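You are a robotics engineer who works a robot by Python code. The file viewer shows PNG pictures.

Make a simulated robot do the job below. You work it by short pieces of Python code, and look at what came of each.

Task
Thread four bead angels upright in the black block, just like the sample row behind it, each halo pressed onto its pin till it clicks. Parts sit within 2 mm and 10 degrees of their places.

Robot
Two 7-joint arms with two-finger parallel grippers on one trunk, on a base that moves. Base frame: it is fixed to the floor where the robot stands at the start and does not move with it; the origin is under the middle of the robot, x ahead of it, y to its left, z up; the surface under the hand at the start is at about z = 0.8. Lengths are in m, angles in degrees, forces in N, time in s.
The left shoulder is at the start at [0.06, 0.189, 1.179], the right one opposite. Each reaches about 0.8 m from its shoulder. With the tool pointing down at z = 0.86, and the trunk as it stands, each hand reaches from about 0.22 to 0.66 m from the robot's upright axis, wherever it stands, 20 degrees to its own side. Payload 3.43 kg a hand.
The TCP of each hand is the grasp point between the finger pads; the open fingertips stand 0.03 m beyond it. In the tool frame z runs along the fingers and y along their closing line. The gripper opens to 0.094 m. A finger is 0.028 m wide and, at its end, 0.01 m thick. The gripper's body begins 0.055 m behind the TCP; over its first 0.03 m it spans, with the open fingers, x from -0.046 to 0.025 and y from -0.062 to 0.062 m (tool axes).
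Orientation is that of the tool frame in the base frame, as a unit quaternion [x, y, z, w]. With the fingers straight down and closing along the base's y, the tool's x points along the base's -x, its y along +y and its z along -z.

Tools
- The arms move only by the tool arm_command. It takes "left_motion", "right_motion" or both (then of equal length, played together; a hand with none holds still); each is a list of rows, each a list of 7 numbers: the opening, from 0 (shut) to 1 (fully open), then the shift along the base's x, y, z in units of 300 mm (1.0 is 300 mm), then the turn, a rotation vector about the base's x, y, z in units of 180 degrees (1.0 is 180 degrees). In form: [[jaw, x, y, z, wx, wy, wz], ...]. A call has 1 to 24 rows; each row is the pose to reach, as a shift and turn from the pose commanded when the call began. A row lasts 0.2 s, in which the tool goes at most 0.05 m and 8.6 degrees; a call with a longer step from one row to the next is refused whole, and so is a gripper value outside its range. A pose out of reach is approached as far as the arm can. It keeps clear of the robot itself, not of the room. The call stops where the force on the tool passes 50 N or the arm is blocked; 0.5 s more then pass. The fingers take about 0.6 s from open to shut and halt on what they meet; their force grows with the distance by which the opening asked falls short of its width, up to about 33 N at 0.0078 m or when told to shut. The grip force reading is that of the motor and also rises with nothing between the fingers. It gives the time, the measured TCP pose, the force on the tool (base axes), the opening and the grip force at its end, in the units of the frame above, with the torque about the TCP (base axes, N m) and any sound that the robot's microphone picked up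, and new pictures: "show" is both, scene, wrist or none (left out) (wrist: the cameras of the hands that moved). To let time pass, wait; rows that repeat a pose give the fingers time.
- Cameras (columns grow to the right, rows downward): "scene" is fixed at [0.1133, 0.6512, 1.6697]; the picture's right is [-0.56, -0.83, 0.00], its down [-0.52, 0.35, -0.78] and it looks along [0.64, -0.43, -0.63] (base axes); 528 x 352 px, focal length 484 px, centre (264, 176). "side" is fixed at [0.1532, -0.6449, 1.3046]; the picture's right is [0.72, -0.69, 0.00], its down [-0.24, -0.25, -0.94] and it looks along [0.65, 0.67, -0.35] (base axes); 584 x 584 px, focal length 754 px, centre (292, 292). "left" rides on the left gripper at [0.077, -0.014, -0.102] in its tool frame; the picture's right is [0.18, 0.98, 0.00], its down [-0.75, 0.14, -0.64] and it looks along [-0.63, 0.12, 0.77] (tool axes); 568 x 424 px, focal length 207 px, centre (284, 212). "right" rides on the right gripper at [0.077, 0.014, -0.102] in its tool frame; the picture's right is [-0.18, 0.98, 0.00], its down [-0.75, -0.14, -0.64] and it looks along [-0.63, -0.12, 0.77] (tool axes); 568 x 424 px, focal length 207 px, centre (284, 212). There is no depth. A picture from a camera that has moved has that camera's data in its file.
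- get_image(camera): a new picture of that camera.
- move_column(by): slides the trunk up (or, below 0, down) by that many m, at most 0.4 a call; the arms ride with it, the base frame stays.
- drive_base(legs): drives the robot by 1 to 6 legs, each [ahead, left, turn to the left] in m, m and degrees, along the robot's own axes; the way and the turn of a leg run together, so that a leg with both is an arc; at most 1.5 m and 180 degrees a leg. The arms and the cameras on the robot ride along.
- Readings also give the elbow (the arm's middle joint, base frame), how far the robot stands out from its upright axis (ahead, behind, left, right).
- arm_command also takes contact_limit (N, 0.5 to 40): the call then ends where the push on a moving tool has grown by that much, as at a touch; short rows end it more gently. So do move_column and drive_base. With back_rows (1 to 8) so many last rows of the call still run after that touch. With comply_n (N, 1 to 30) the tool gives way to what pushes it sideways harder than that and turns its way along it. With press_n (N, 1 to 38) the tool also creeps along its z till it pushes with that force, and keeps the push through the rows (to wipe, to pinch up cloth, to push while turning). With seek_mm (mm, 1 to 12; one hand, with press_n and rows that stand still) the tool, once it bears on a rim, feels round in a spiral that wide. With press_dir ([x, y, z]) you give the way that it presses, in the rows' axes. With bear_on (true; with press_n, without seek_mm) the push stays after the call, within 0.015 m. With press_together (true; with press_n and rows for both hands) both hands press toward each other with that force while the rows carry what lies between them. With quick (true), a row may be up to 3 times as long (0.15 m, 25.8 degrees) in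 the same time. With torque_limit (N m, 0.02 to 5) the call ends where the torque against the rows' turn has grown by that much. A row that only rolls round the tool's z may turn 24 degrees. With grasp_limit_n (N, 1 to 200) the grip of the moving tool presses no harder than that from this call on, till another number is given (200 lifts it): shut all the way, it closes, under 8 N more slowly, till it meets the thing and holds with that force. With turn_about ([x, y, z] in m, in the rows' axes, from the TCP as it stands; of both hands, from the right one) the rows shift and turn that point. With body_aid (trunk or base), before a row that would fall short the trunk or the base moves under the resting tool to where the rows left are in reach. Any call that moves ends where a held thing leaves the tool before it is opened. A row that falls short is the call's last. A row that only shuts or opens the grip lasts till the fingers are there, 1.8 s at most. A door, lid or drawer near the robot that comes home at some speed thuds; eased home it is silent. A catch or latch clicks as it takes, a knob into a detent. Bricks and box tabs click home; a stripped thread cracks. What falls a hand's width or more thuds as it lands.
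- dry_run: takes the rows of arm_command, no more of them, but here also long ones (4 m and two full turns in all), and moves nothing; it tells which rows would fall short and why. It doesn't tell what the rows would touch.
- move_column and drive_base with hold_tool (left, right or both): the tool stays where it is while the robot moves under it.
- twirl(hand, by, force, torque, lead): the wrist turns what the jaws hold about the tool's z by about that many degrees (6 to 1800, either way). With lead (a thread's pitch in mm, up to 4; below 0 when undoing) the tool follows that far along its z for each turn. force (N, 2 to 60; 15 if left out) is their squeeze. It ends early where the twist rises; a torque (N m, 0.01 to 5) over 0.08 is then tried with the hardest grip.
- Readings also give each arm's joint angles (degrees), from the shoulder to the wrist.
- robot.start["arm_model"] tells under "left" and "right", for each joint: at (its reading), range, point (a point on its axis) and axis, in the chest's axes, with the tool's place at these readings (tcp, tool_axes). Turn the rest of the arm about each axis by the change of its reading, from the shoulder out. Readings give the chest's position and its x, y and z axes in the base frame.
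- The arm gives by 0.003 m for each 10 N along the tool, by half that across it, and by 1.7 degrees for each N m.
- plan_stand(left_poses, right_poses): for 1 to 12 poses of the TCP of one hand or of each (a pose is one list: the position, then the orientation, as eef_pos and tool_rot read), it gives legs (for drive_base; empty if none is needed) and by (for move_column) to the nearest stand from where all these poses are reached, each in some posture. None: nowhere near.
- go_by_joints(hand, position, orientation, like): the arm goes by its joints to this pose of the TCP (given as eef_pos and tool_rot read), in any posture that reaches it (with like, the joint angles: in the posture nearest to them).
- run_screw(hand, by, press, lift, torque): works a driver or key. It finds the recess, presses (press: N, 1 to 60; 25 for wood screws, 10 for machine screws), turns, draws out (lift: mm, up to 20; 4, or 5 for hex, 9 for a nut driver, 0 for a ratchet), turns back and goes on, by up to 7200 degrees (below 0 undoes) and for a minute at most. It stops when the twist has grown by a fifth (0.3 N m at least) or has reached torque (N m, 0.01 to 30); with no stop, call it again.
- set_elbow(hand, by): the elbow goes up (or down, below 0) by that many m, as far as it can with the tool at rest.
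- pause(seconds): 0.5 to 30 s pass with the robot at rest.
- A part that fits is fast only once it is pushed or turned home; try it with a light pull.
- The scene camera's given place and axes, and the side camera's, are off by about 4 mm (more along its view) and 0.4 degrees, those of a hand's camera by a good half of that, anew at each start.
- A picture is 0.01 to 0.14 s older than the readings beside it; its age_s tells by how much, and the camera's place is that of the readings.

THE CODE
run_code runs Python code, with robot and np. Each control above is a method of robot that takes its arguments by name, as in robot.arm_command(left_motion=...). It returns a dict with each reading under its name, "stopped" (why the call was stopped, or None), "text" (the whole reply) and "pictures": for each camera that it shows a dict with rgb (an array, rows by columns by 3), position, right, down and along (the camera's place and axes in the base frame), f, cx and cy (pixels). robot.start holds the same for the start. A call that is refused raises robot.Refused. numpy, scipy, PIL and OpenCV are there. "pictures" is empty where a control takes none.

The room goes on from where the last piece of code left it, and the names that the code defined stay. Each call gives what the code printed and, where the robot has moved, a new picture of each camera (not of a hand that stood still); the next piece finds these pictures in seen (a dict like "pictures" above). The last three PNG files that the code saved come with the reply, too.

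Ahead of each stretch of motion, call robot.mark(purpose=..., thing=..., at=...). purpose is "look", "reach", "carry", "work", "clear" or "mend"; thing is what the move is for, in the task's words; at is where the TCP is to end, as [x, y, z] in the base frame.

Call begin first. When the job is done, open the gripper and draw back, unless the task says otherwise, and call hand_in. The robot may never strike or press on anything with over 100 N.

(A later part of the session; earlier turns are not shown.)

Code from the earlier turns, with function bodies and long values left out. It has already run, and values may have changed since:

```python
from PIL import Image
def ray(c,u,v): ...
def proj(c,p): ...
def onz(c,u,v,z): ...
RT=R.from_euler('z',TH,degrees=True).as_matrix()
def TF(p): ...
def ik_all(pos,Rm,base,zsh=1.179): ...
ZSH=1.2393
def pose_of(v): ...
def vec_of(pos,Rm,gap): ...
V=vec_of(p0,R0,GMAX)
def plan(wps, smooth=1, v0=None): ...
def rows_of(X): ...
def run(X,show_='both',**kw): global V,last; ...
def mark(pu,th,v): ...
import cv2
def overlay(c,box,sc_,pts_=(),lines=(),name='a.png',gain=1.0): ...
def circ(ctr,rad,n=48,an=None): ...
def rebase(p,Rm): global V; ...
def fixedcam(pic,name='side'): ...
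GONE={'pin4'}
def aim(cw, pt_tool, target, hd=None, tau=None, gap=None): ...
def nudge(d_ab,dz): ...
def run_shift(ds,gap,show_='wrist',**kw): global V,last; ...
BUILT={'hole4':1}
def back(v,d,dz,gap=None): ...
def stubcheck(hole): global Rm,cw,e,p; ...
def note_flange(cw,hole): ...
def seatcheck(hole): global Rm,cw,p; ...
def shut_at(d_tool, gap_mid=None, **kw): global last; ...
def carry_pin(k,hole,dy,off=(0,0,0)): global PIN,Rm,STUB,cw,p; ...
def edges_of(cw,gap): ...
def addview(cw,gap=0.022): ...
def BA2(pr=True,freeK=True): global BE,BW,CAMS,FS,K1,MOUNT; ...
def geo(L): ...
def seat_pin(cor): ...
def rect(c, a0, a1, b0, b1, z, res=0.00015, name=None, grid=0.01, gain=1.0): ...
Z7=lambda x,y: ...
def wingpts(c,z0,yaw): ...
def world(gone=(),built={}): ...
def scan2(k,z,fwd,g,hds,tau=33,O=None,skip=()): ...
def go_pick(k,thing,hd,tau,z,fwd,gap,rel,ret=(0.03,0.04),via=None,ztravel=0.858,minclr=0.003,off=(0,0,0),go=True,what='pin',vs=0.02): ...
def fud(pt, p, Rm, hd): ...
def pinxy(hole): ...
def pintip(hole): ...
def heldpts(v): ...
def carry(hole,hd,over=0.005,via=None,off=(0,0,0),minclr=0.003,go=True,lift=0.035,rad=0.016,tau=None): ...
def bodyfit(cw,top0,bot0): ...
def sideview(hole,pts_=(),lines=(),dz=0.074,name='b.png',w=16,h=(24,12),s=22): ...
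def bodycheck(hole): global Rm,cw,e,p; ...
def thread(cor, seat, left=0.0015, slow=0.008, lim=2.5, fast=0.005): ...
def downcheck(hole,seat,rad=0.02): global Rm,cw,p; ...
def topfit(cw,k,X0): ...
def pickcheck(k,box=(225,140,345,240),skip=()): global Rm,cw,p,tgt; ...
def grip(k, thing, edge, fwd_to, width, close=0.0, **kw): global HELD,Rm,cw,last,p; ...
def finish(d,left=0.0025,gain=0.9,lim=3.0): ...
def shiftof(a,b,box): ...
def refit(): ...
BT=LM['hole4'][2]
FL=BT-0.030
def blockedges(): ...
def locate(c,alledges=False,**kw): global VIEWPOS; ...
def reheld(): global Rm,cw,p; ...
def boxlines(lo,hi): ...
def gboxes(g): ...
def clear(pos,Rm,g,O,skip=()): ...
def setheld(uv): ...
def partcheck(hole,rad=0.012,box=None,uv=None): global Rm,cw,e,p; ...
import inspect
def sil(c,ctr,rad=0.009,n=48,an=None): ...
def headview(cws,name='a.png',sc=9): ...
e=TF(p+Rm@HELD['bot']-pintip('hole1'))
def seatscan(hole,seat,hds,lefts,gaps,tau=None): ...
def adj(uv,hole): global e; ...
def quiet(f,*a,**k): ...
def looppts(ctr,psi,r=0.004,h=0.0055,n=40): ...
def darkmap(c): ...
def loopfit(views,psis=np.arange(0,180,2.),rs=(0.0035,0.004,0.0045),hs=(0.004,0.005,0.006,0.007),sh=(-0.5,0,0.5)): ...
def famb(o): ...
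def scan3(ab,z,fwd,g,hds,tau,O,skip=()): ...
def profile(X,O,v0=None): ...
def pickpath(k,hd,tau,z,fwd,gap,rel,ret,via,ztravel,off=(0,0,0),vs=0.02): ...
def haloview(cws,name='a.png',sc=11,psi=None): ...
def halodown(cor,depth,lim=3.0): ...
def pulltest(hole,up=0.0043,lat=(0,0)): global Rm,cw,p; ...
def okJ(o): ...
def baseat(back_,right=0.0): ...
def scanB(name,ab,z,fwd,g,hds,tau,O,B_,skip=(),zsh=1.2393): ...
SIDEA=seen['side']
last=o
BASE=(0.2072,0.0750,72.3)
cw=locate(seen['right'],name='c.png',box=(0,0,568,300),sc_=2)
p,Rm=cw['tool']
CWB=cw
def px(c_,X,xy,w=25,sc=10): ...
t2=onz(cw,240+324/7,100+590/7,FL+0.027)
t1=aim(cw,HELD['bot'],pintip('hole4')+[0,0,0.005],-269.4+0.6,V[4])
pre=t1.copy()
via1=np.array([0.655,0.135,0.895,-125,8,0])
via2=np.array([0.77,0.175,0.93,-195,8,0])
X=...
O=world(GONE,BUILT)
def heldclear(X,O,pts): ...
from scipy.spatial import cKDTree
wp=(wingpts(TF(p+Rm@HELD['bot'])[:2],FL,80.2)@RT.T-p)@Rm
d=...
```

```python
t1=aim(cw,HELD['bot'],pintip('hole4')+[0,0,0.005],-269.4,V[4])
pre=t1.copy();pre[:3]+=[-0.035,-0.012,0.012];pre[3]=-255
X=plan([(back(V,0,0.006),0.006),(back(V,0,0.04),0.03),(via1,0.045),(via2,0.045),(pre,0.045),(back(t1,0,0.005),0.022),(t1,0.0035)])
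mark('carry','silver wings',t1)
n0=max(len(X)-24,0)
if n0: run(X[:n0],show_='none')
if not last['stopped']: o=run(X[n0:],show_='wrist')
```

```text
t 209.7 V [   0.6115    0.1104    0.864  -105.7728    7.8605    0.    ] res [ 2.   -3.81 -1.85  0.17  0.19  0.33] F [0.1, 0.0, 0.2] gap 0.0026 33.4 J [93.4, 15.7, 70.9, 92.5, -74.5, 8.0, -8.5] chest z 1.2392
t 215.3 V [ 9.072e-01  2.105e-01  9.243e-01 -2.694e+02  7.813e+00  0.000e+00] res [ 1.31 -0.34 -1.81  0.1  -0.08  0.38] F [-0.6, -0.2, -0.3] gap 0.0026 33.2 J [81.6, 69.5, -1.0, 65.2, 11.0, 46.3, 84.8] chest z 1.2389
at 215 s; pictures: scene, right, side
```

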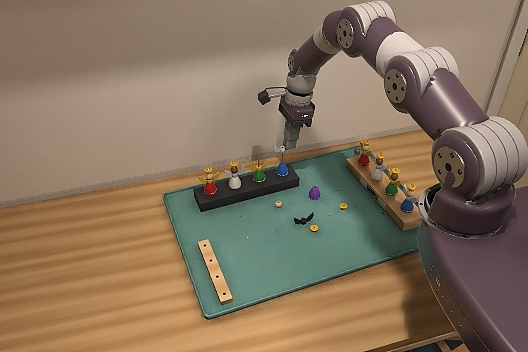

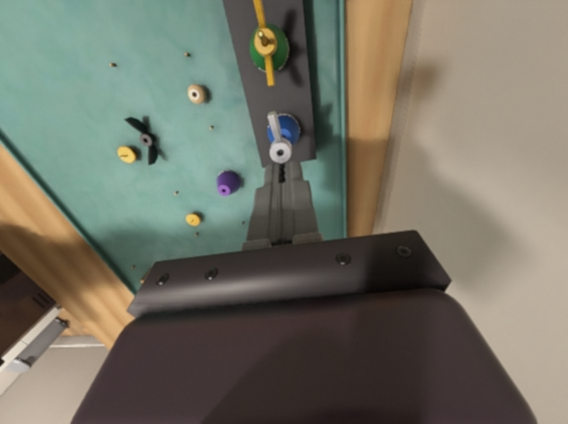

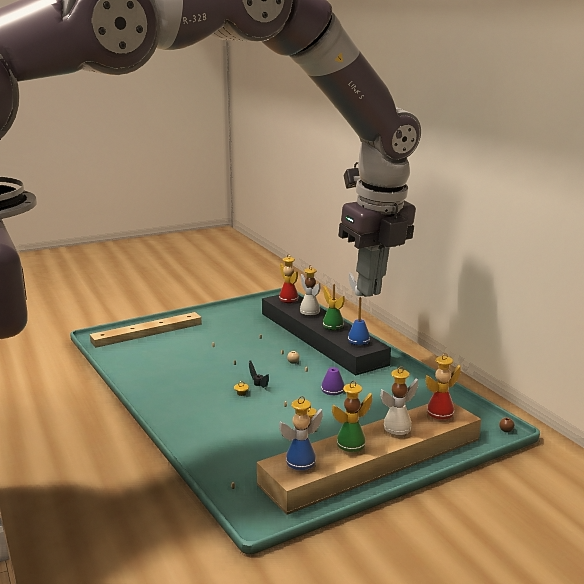

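```python
partcheck('hole4',rad=0.012)
```

```text
located: vs readings [0.1 0.  0.2] [-0.05  0.01 -0.05] vs cmd [ 0.72  1.18 -1.68] [-0.02 -0.05  0.32]
   [('purple', [0.0, -0.1]), ('headL2', [-0.1, -0.1]), ('black', [0.1, 0.0]), ('halo2', [-0.1, 0.0]), ('halo3', [-0.1, 0.0])] edges [(31, -0.08), (3, 0.08), (35, -0.03)]
top px fit [280.22 153.25] used [281.   152.89] bottom - tip [0.54 1.17 3.3 ]
at 215 s; pictures: c.png, a.png, b.png
```

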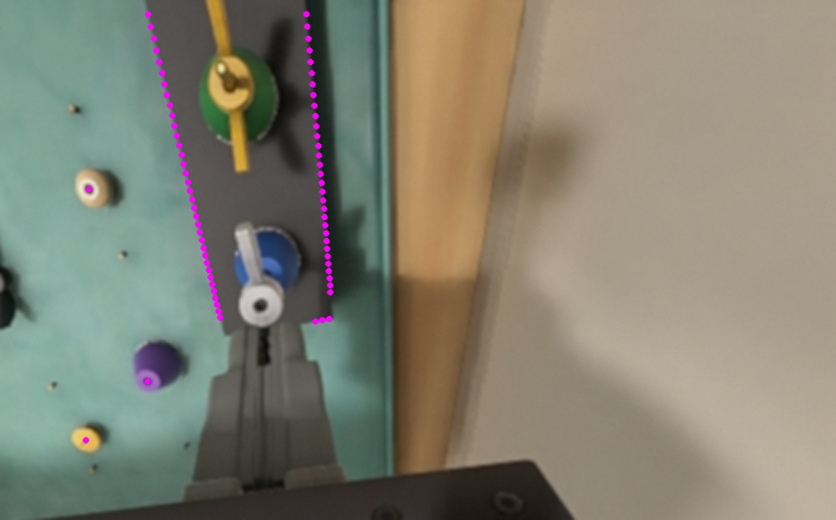

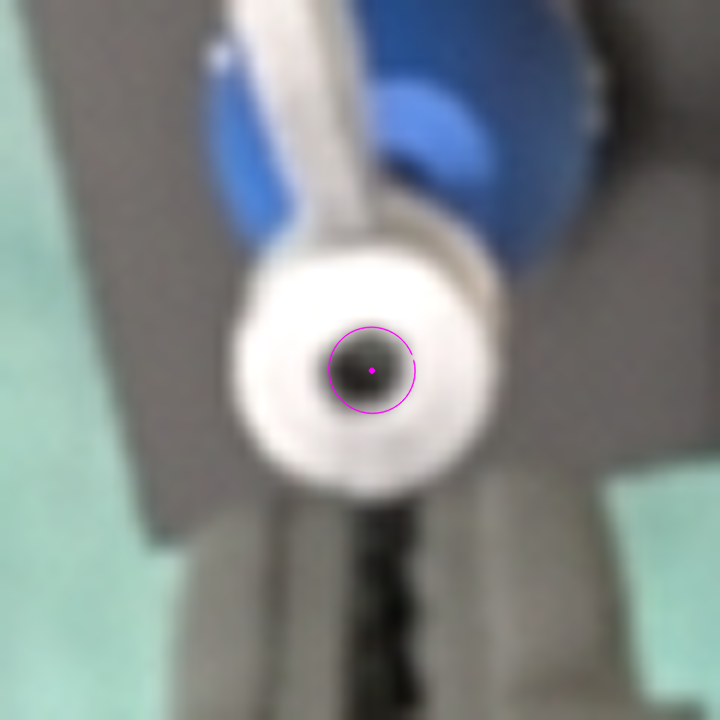

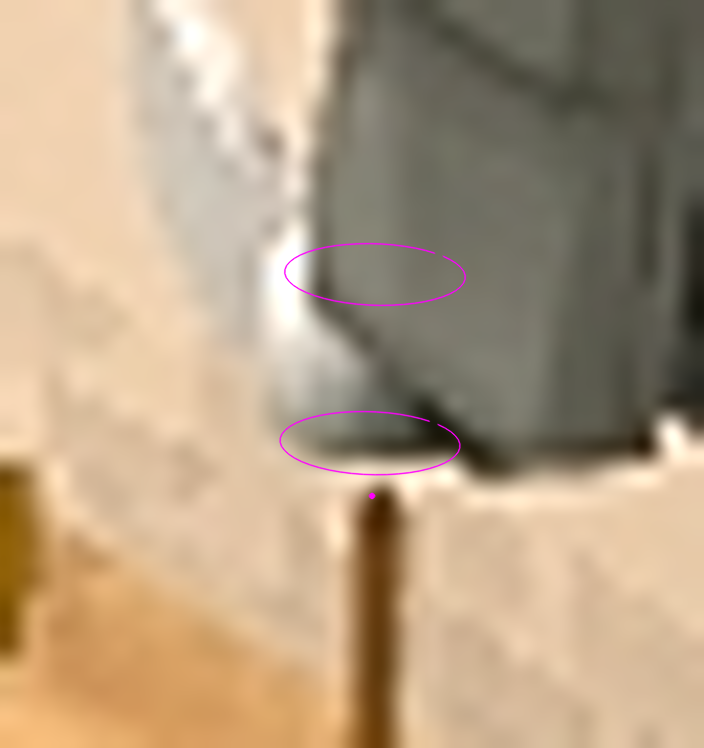

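```python
adj((280.3,152.75),'hole4')
thread([-e[0]*0.9,-e[1]*0.7],0.0356,left=0.0008)
d=downcheck('hole4',0.0356,0.012)
overlay(cw,(250,110,330,200),9,pts_=[HELD['uv']],lines=[proj(cw,circ(p+Rm@HELD['top'],0.0075))],name='a.png',gain=1.0);print(V)
```

```text
bottom - tip [0.08 1.34 3.3 ]
14 rows, down 40.9
t 218.6 V [ 0.9078  0.2108  0.8817 90.9237  7.7895  0.    ] F [0.1, 1.5, 0.9] M [-0.05, 0.0, -0.02] gap 0.0026 32.7 J [81.8, 75.3, -0.3, 61.0, 11.4, 44.3, 84.1]
located: vs readings [0.6 0.6 0.2] [-0.12  0.13 -0.04] vs cmd [ 0.45 -0.58 -0.13] [-0.07  0.23  0.02]
   [('purple', [-0.0, -0.1]), ('headL2', [-0.0, -0.0]), ('black', [0.2, 0.2]), ('halo2', [-0.1, -0.1]), ('halo3', [-0.1, 0.0])] edges [(28, 0.02), (32, -0.01)]
bottom - seat [ 0.4  -0.19  0.64]
[ 0.90824764  0.21019468  0.88156709 90.94127064  7.72396493  0.        ]
at 219 s; pictures: scene, right, side, a.png
```

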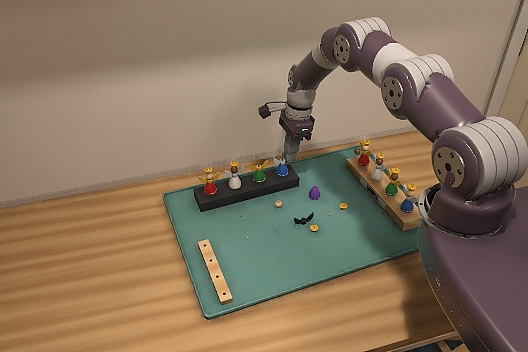

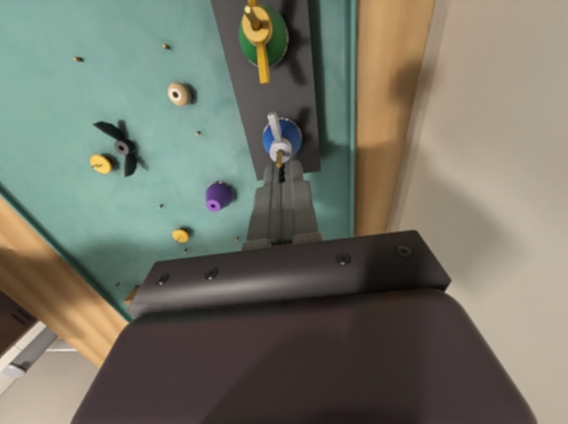

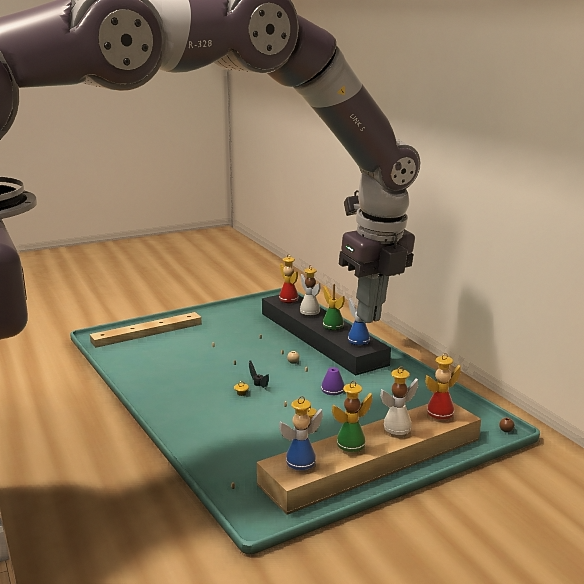

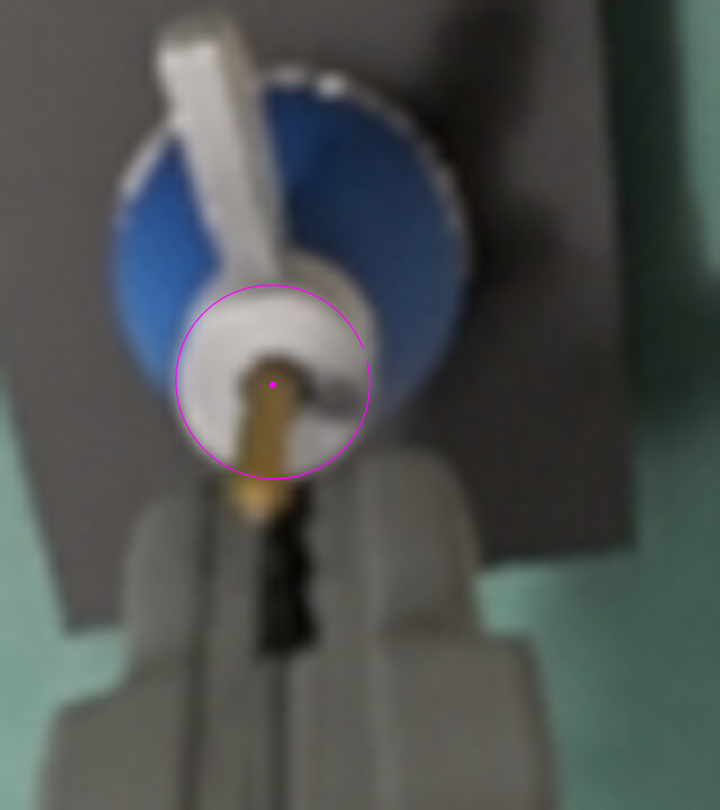

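```python
BUILT['hole4']=3
via=[np.array([0.845,0.225,0.915,76,20,0.024])]
X=pickpath('headL2',62,33,FL+0.007,0.0015,0.030,0.016,(0.014,0.034),via,0.858)
go_pick('headL2','light head',62,33,FL+0.007,0.0015,0.030,0.016,ret=(0.014,0.034),via=via,ztravel=0.858,what='silver wings',minclr=0.004)
```

```text
5:Ahole4 5:Ahole4 10:Ahole4 15:Ahole4 22:Ahole4 34:Ahole4 41:Ahole4 30:headL2 14:headL2 7:headL2 6:headL2 6:headL2
rows 12 clearance 4.6 mm Ahole4 row 0.0
open: gap 0.016 [0.5, -0.4, 0.4] None []
t 222.0 V [8.190e-01 2.890e-01 8.101e-01 6.200e+01 3.300e+01 3.000e-02] res [ 0.   -1.49 -1.16 -0.08 -0.47 -0.21] F [1.0, -0.7, 0.6] gap 0.0285 0.1 J [81.3, 61.1, 32.8, 74.6, 105.0, 28.5, 19.7] chest z 1.2406
at 222 s; pictures: scene, right, side
```

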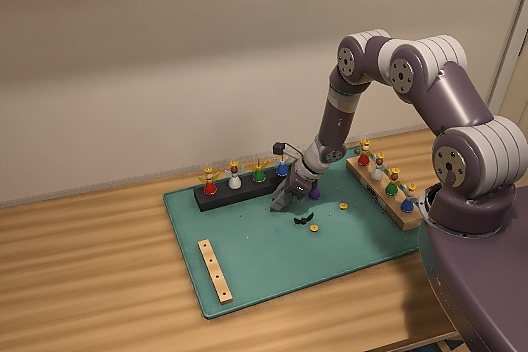

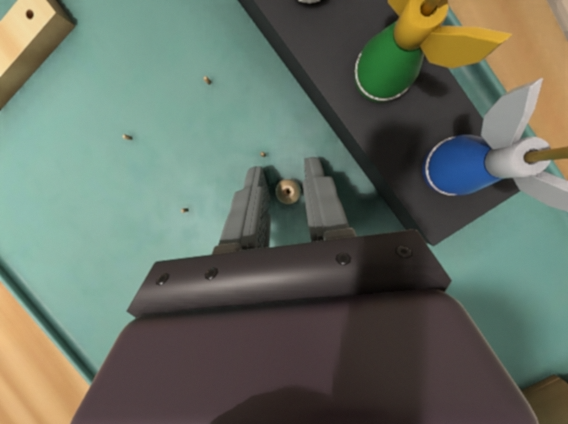

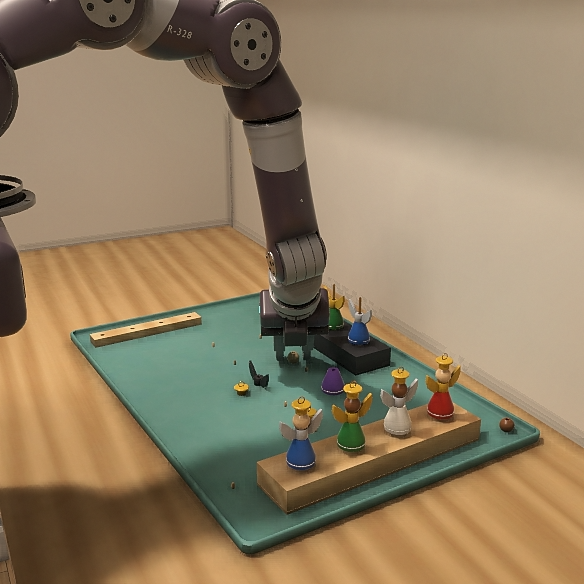

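```python
pickcheck('headL2',box=(240,145,335,235))
cs=fixedcam(seen['side']);overlay(cs,(265,240,395,370),7,name='b.png',gain=1.2)
```

```text
located: vs readings [ 0.  -0.5  0.3] [-0.03  0.    0.04] vs cmd [-0.81 -0.59 -0.14] [-0.14 -0.43 -0.23]
   [] edges [(10, -0.03), (14, -0.01)]
headL2 seen - map [ 0.16 -0.04  0.  ] ahead, across, up [ 2.44  1.16 10.02] edge over floor 6.9
at 222 s; pictures: a.png, b.png
```

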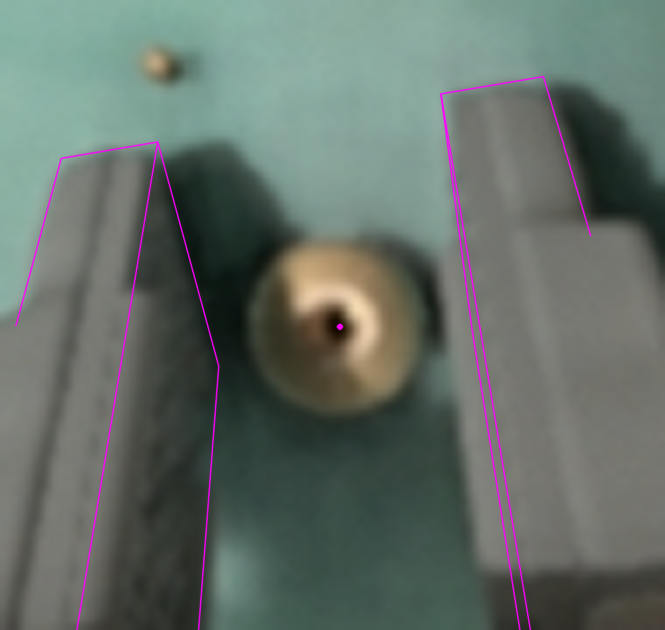

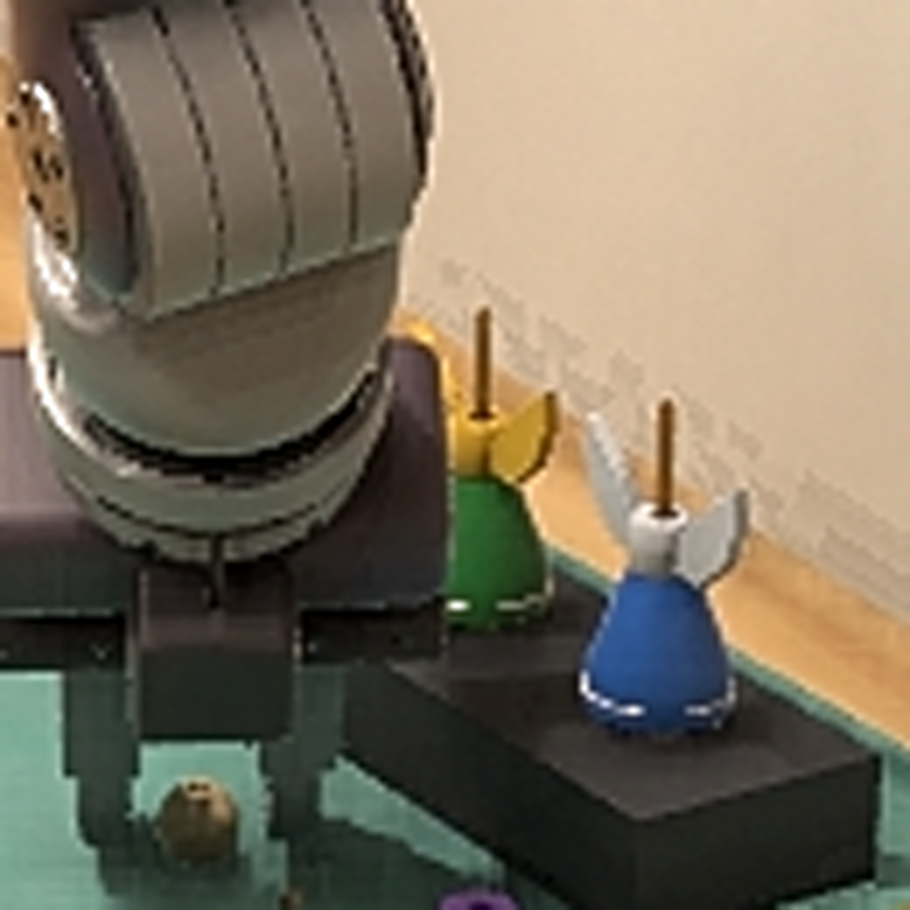

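```python
grip('headL2','light head',0.0025,0.0015,0.018,grasp_limit_n=14)
headview([cw],sc=12)
O=world(GONE,BUILT);seatscan('hole4',0.0476,[55,60,65,70],[0.002,0.005],[0.018,0.026])
```

```text
shut: gap 0.0177 force 12.6 [-1.2, 0.2, 5.5] None
located: vs readings [ 0.2 -0.5  0.4] [-0.03  0.02  0.07] vs cmd [-1.81 -0.31  0.53] [0.26 0.08 0.13]
   [] edges [(10, 0.03), (15, -0.0)]
held: top px [287.21 191.51] moved [-0.76  0.52  0.  ] ahead, across, up [ 2.73  0.52 13.85] edge over floor 3.0
55 ik 14 d 0.481 ['3.7(4) 3.7(4)', '6.0(4) 6.2(4)'] [  87.   47.   55.   41. -121.  -33. -106.]
60 ik 13 d 0.490 ['4.4(4) 4.4(4)', '6.7(4) 7.0(4)'] [  88.   49.   54.   38. -125.  -37. -107.]
65 ik 14 d 0.499 ['5.1(4) 5.2(4)', '7.4(4) 7.7(4)'] [  88.   52.   47.   40. -127.  -39. -110.]
70 ik 13 d 0.508 ['5.0(4) 6.1(4)', '7.4(4) 8.4(4)'] [  89.   55.   46.   38. -130.  -44. -111.]
at 224 s; pictures: scene, right, side, a.png
```

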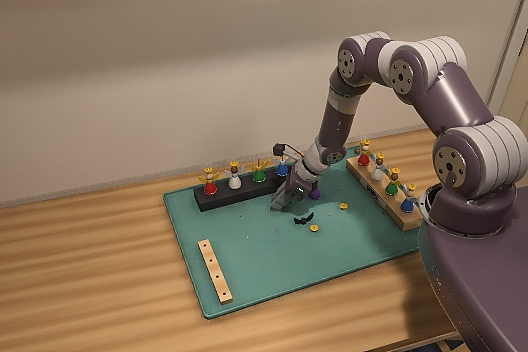

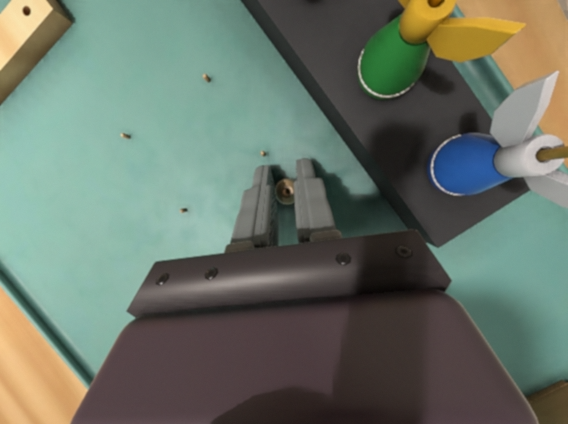

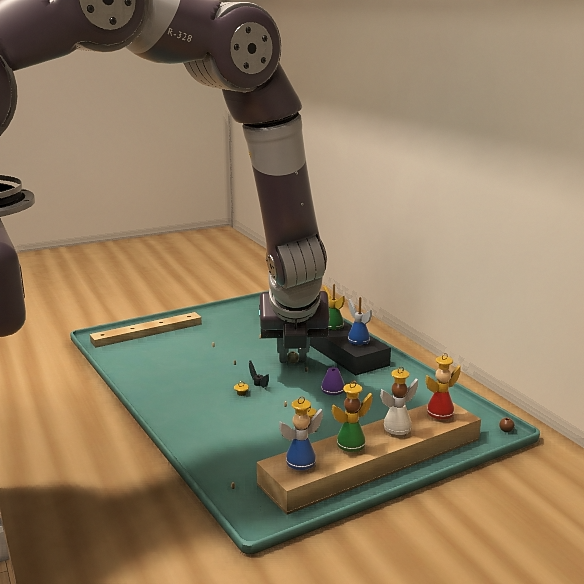

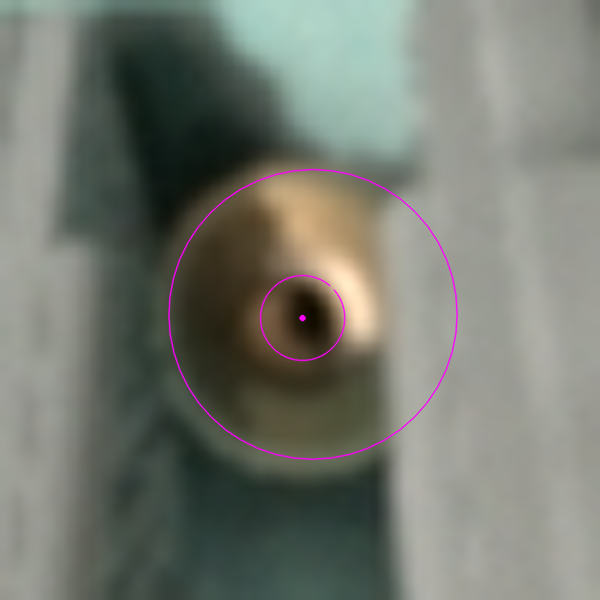

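```python
setheld((286.75,191.6))
carry('hole4',63,rad=0.009,lift=0.075,over=0.006)
```

```text
[ 2.71  0.19 13.85]
rows 11 clearance 9.2 mm Ahole4 row 11.7
held part clearance 6.0 Ahole4
t 226.4 V [ 0.9057  0.2409  0.9161 63.     33.2684  0.    ] res [ 4.12 -2.77 -0.96 -0.13 -0.19 -0.34] F [0.4, -0.5, -0.1] gap 0.0175 12.5 J [88.1, 62.2, 9.7, 76.1, 63.3, 33.9, 59.5] chest z 1.2418
at 226 s; pictures: scene, right, side
```

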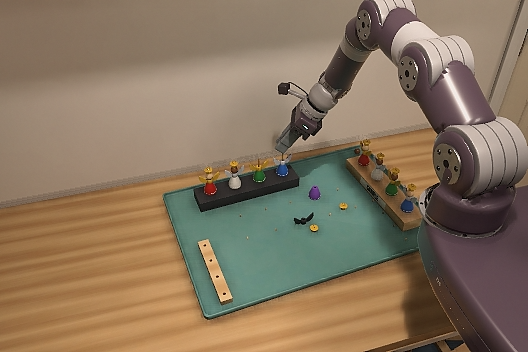

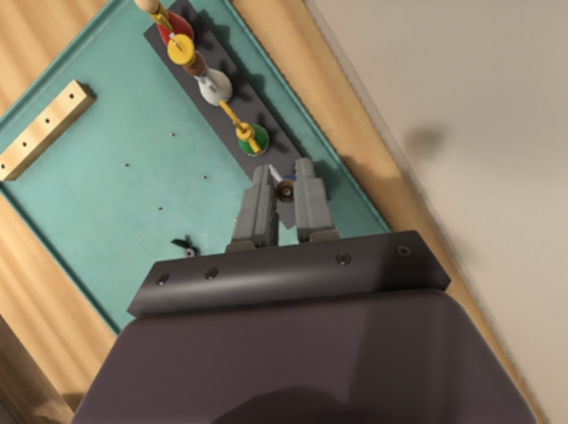

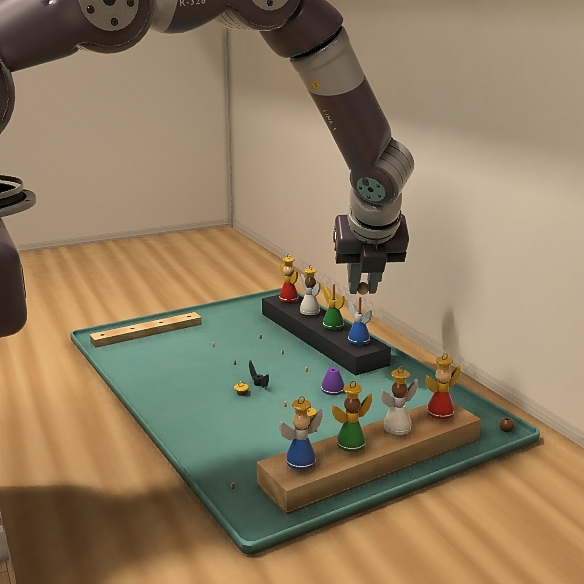

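```python
partcheck('hole4',rad=0.009);headview([HELD['pic'],cw],sc=12)
```

```text
located: vs readings [ 0.  -1.2  0. ] [-0.01  0.04  0.06] vs cmd [ 2.26 -2.31 -0.89] [-0.17 -0.05 -0.28]
   [] edges [(47, -0.01), (51, 0.03), (4, 0.01)]
top px fit [286.73 191.85] used [286.75 191.6 ] bottom - tip [ 2.28 -2.32  5.1 ]
at 226 s; pictures: c.png, b.png, a.png
```

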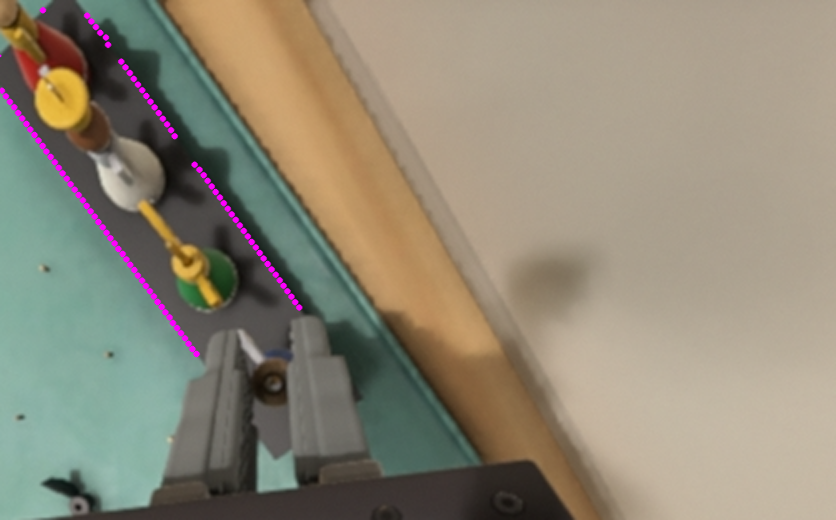

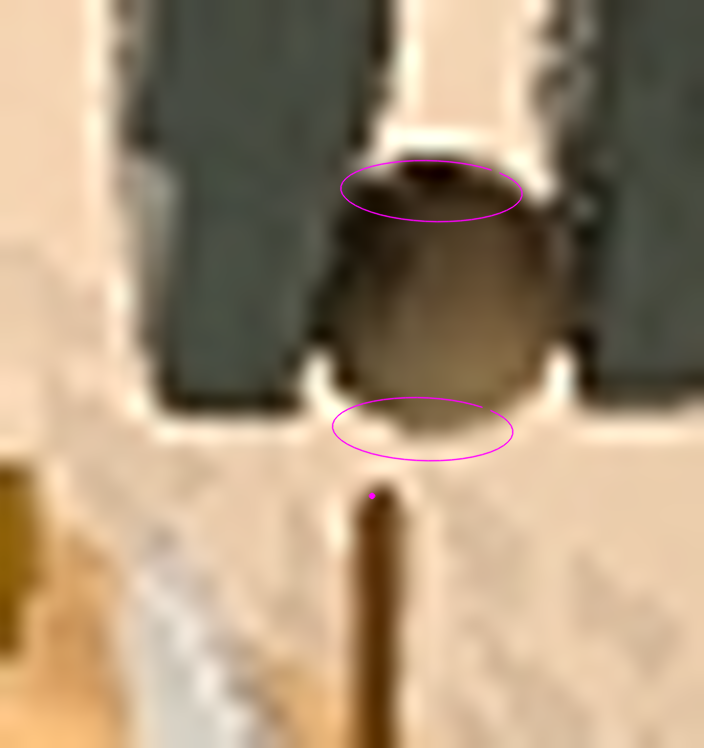

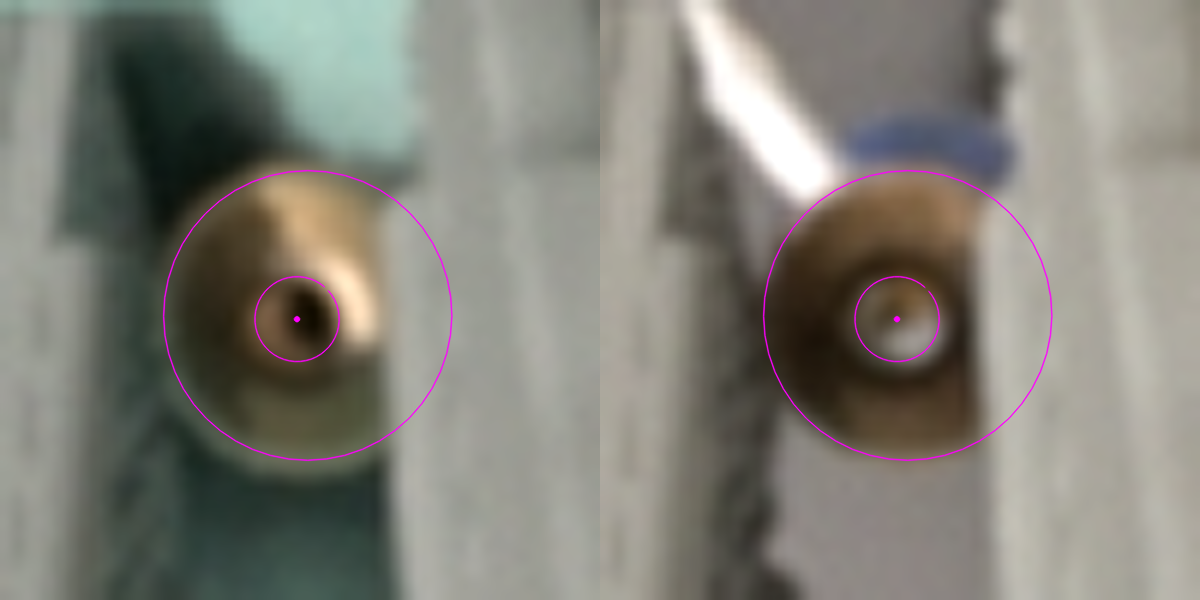

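```python
rebase(p,Rm);cor=np.array([-0.0022,0.0018])
mark('carry','light head',nudge(cor,-0.003))
o=run_shift([[cor[0]*0.7,cor[1]*0.7,-0.0012],[cor[0],cor[1],-0.003]],0.0)
```

```text
t 227.1 V [ 0.9058  0.2404  0.9122 62.7217 33.1444  0.    ] F [0.5, -0.4, 0.5] M [0.0, 0.02, 0.02] gap 0.0175 12.3 J [87.9, 61.9, 10.3, 76.5, 64.2, 33.5, 58.5]
at 227 s; pictures: scene, side
```

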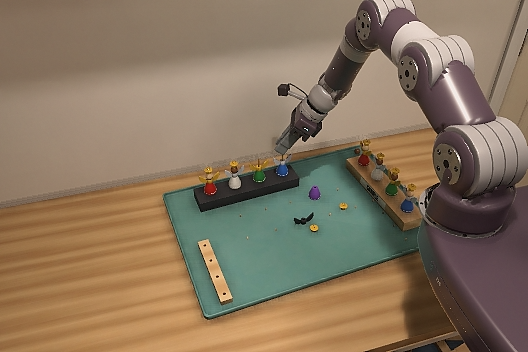

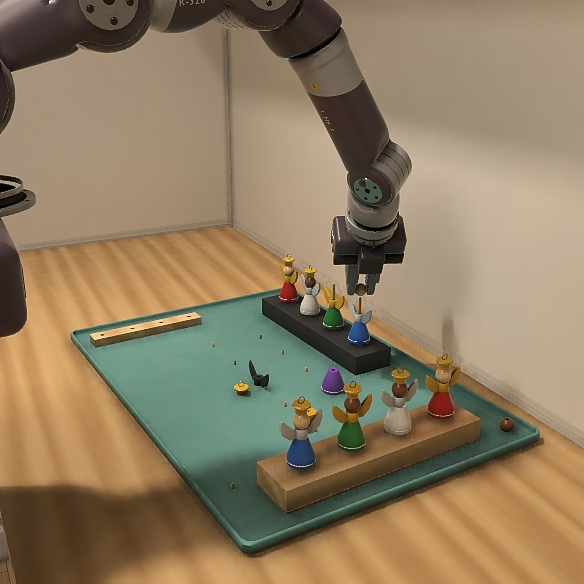

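```python
partcheck('hole4',rad=0.009);headview([cw],sc=12)
```

```text
located: vs readings [-0.  -0.9  0.5] [0.01 0.02 0.08] vs cmd [-0.61  0.25  0.85] [0.   0.01 0.05]
   [] edges [(49, 0.02), (50, 0.01), (3, -0.05)]
top px fit [286.93 191.76] used [286.75 191.6 ] bottom - tip [-0.53 -0.27  2.94]
at 227 s; pictures: c.png, b.png, a.png
```

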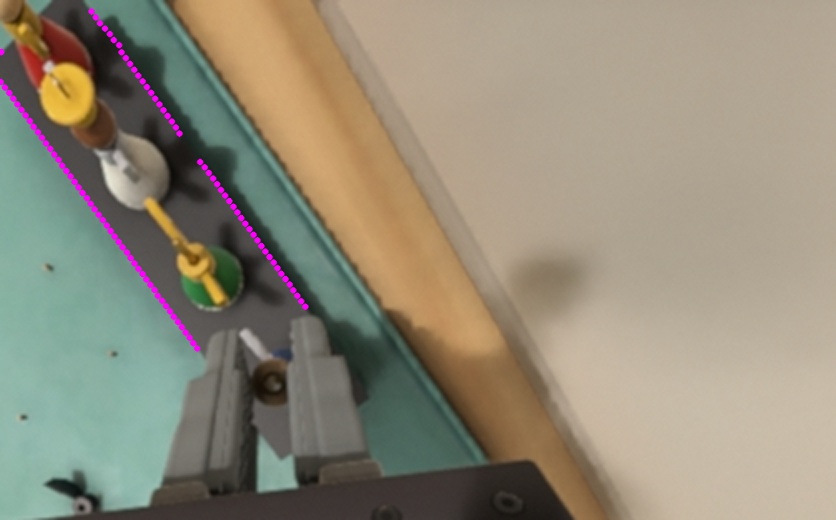

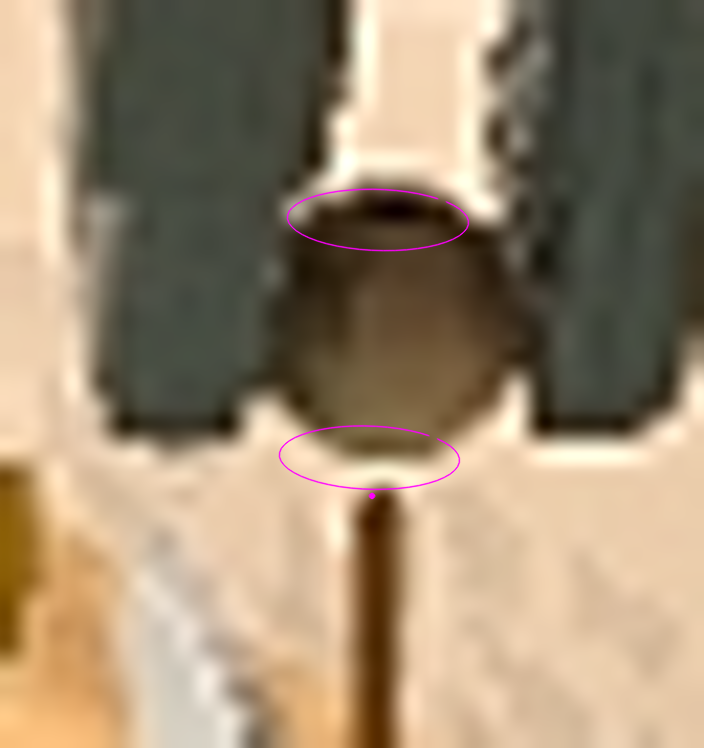

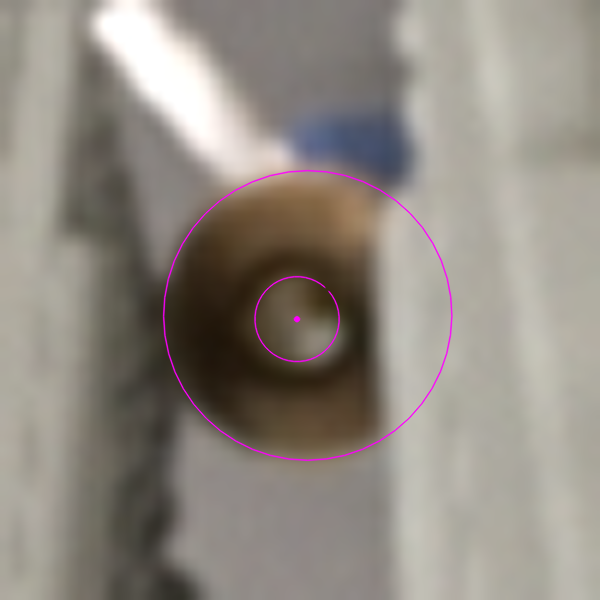

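```python
thread([0.0001,0.0003],0.0476,left=0.002)
d=downcheck('hole4',0.0476,0.009);headview([cw],sc=12)
```

```text
11 rows, down 27.3
t 229.8 V [ 0.9053  0.2409  0.8857 62.7745 33.1426  0.    ] F [1.4, 0.2, 0.0] M [-0.01, 0.02, 0.0] gap 0.0175 12.5 J [87.7, 66.0, 11.0, 73.0, 66.2, 32.9, 56.3]
located: vs readings [ 0.4  0.  -0.2] [ 0.04 -0.01  0.06] vs cmd [ 0.46  1.37 -0.42] [0.01 0.01 0.01]
   [] edges [(43, -0.01), (51, -0.01)]
bottom - seat [0.02 1.4  1.58]
at 230 s; pictures: scene, right, side, a.png
```

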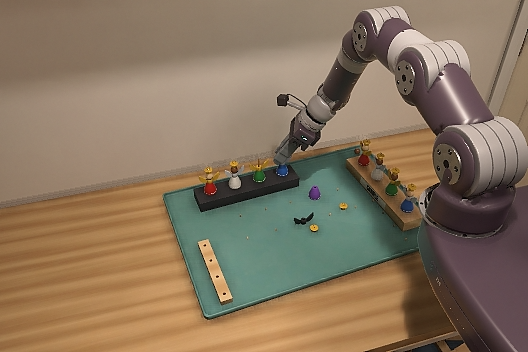

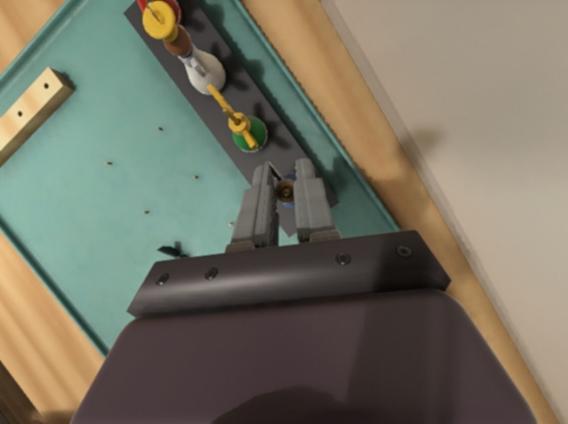

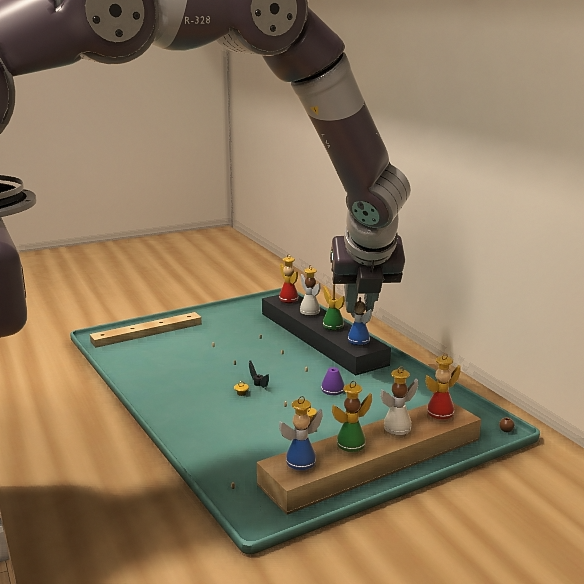

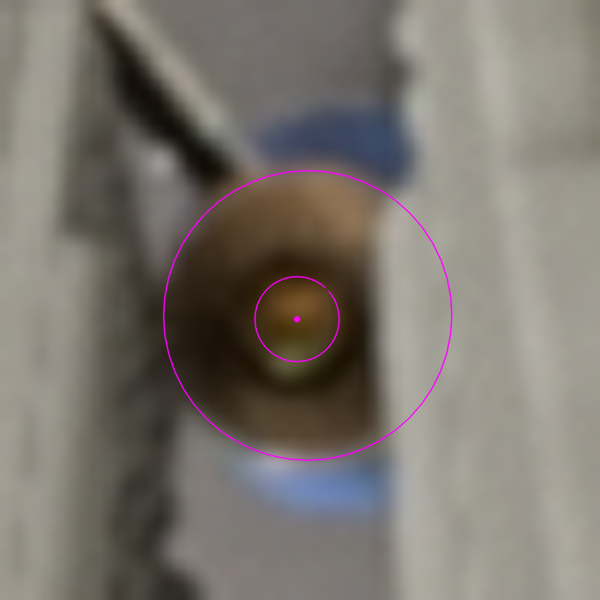

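```python
BUILT['hole4']=4
cs=fixedcam(SIDEA)
def tri(views):
    A=np.zeros((3,3));b=np.zeros(3)
    for c_,uv in views:
        d=ray(c_,*uv);d=d/np.linalg.norm(d);M=np.eye(3)-np.outer(d,d);A+=M;b+=M@c_['position']
    return np.linalg.solve(A,b)
O=world(GONE,BUILT)
def dots(c_,P,box,sc): 
    im=overlay(c_,box,sc,name=None,gain=1.2)
    for uv in proj(c_,P): cv2.circle(im,tuple(((uv-box[:2])*sc).astype(int).tolist()),1,(255,0,255),-1)
    return im
P=np.vstack([O['samp3'][::5],O['sblock'][TF(O['sblock'])[:,0]>0.897],O['rim'][(TF(O['rim'])[:,0]>0.88)&(TF(O['rim'])[:,1]<0.05)&(O['rim'][:,2]>FL+0.008)][::2]])
Image.fromarray(dots(CWB,P,(50,0,230,130),6)).save('a.png');Image.fromarray(dots(cs,P,(405,340,555,470),7)).save('b.png')
```

```text
Traceback (most recent call last):
  File "code174", line 14, in <module>
    P=np.vstack([O['samp3'][::5],O['sblock'][TF(O['sblock'])[:,0]>0.897],O['rim'][(TF(O['rim'])[:,0]>0.88)&(TF(O['rim'])[:,1]<0.05)&(O['rim'][:,2]>FL+0.008)][::2]])
                                             ~~^^^^^^^^^^^^^
  File "code9", line 5, in TF
    def TF(p): return RT.T@np.asarray(p,float)
                      ~~~~^~~~~~~~~~~~~~~~~~~~
ValueError: matmul: Input operand 1 has a mismatch in its core dimension 0, with gufunc signature (n?,k),(k,m?)->(n?,m?) (size 2185 is different from 3)
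at 230 s; pictures: none, as the robot has not moved
```

```python
Ts,Tr=O['sblock']@RT,O['rim']@RT
P=np.vstack([O['samp3'][::5],O['sblock'][Ts[:,0]>0.897],O['rim'][(Tr[:,0]>0.88)&(Tr[:,1]<0.05)&(Tr[:,2]>FL+0.008)][::2]])
Image.fromarray(dots(CWB,P,(50,0,230,130),6)).save('a.png');Image.fromarray(dots(cs,P,(405,340,555,470),7)).save('b.png')
```

```text
at 230 s; pictures: a.png, b.png
```

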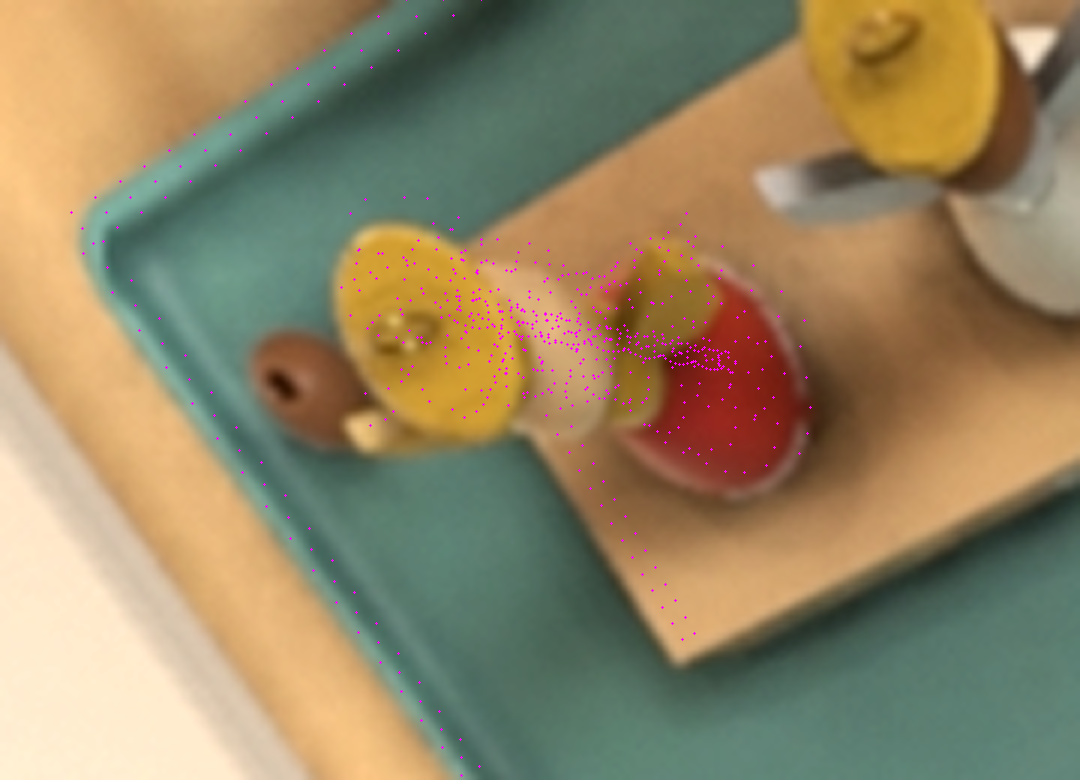

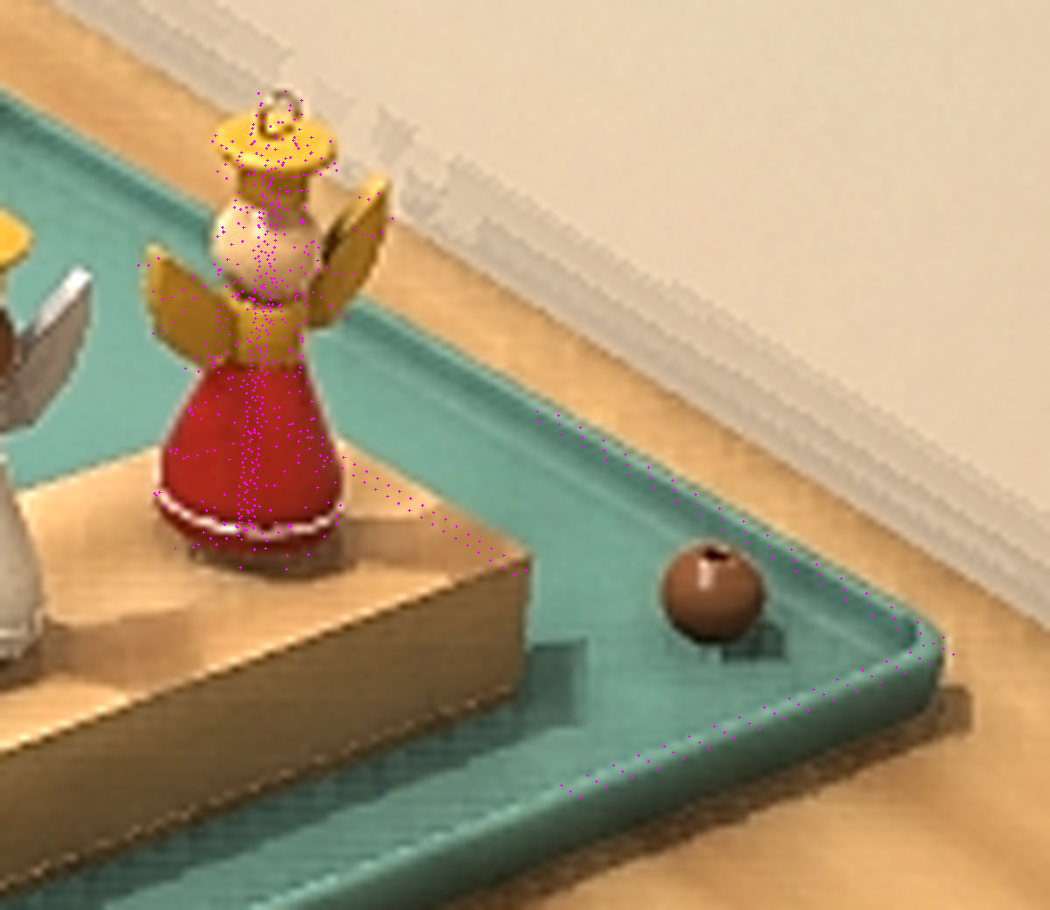

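```python
wv=lambda x,y:np.array([50+x/6,y/6]);sv=lambda x,y:np.array([405+x/7,340+y/7])
H=tri([(CWB,wv(428,330)),(cs,sv(276,138))]);print('halo',TF(H))
T_=tri([(CWB,wv(368,432)),(cs,sv(377,181))]);print('wing tip',TF(T_))
C_=tri([(CWB,wv(678,664)),(cs,sv(340,441))]);print('corner',TF(C_),TF(onz(CWB,*wv(678,664),BT)),TF(onz(cs,*sv(528,558),BT)))
print('rim',[np.round(TF(onz(CWB,*wv(*q),FL+0.0085)),4) for q in((230,450),(400,690),(250,110))],[np.round(TF(onz(cs,*sv(*q),FL+0.0085)),4) for q in((700,497),(700,738))])
```

```text
halo [0.8653683  0.01291826 0.91074144]
wing tip [0.89048202 0.01385029 0.89578124]
corner [0.91272012 0.04378287 0.82269616] [0.90352304 0.0462825  0.83307225] [ 0.90314605 -0.01801572  0.83307225]
rim [array([ 0.9743, -0.0178,  0.8116]), array([0.975 , 0.0274, 0.8116]), array([ 0.9302, -0.0539,  0.8116])] [array([0.975 , 0.0087, 0.8116]), array([ 0.9132, -0.0518,  0.8116])]
at 230 s; pictures: none, as the robot has not moved
```

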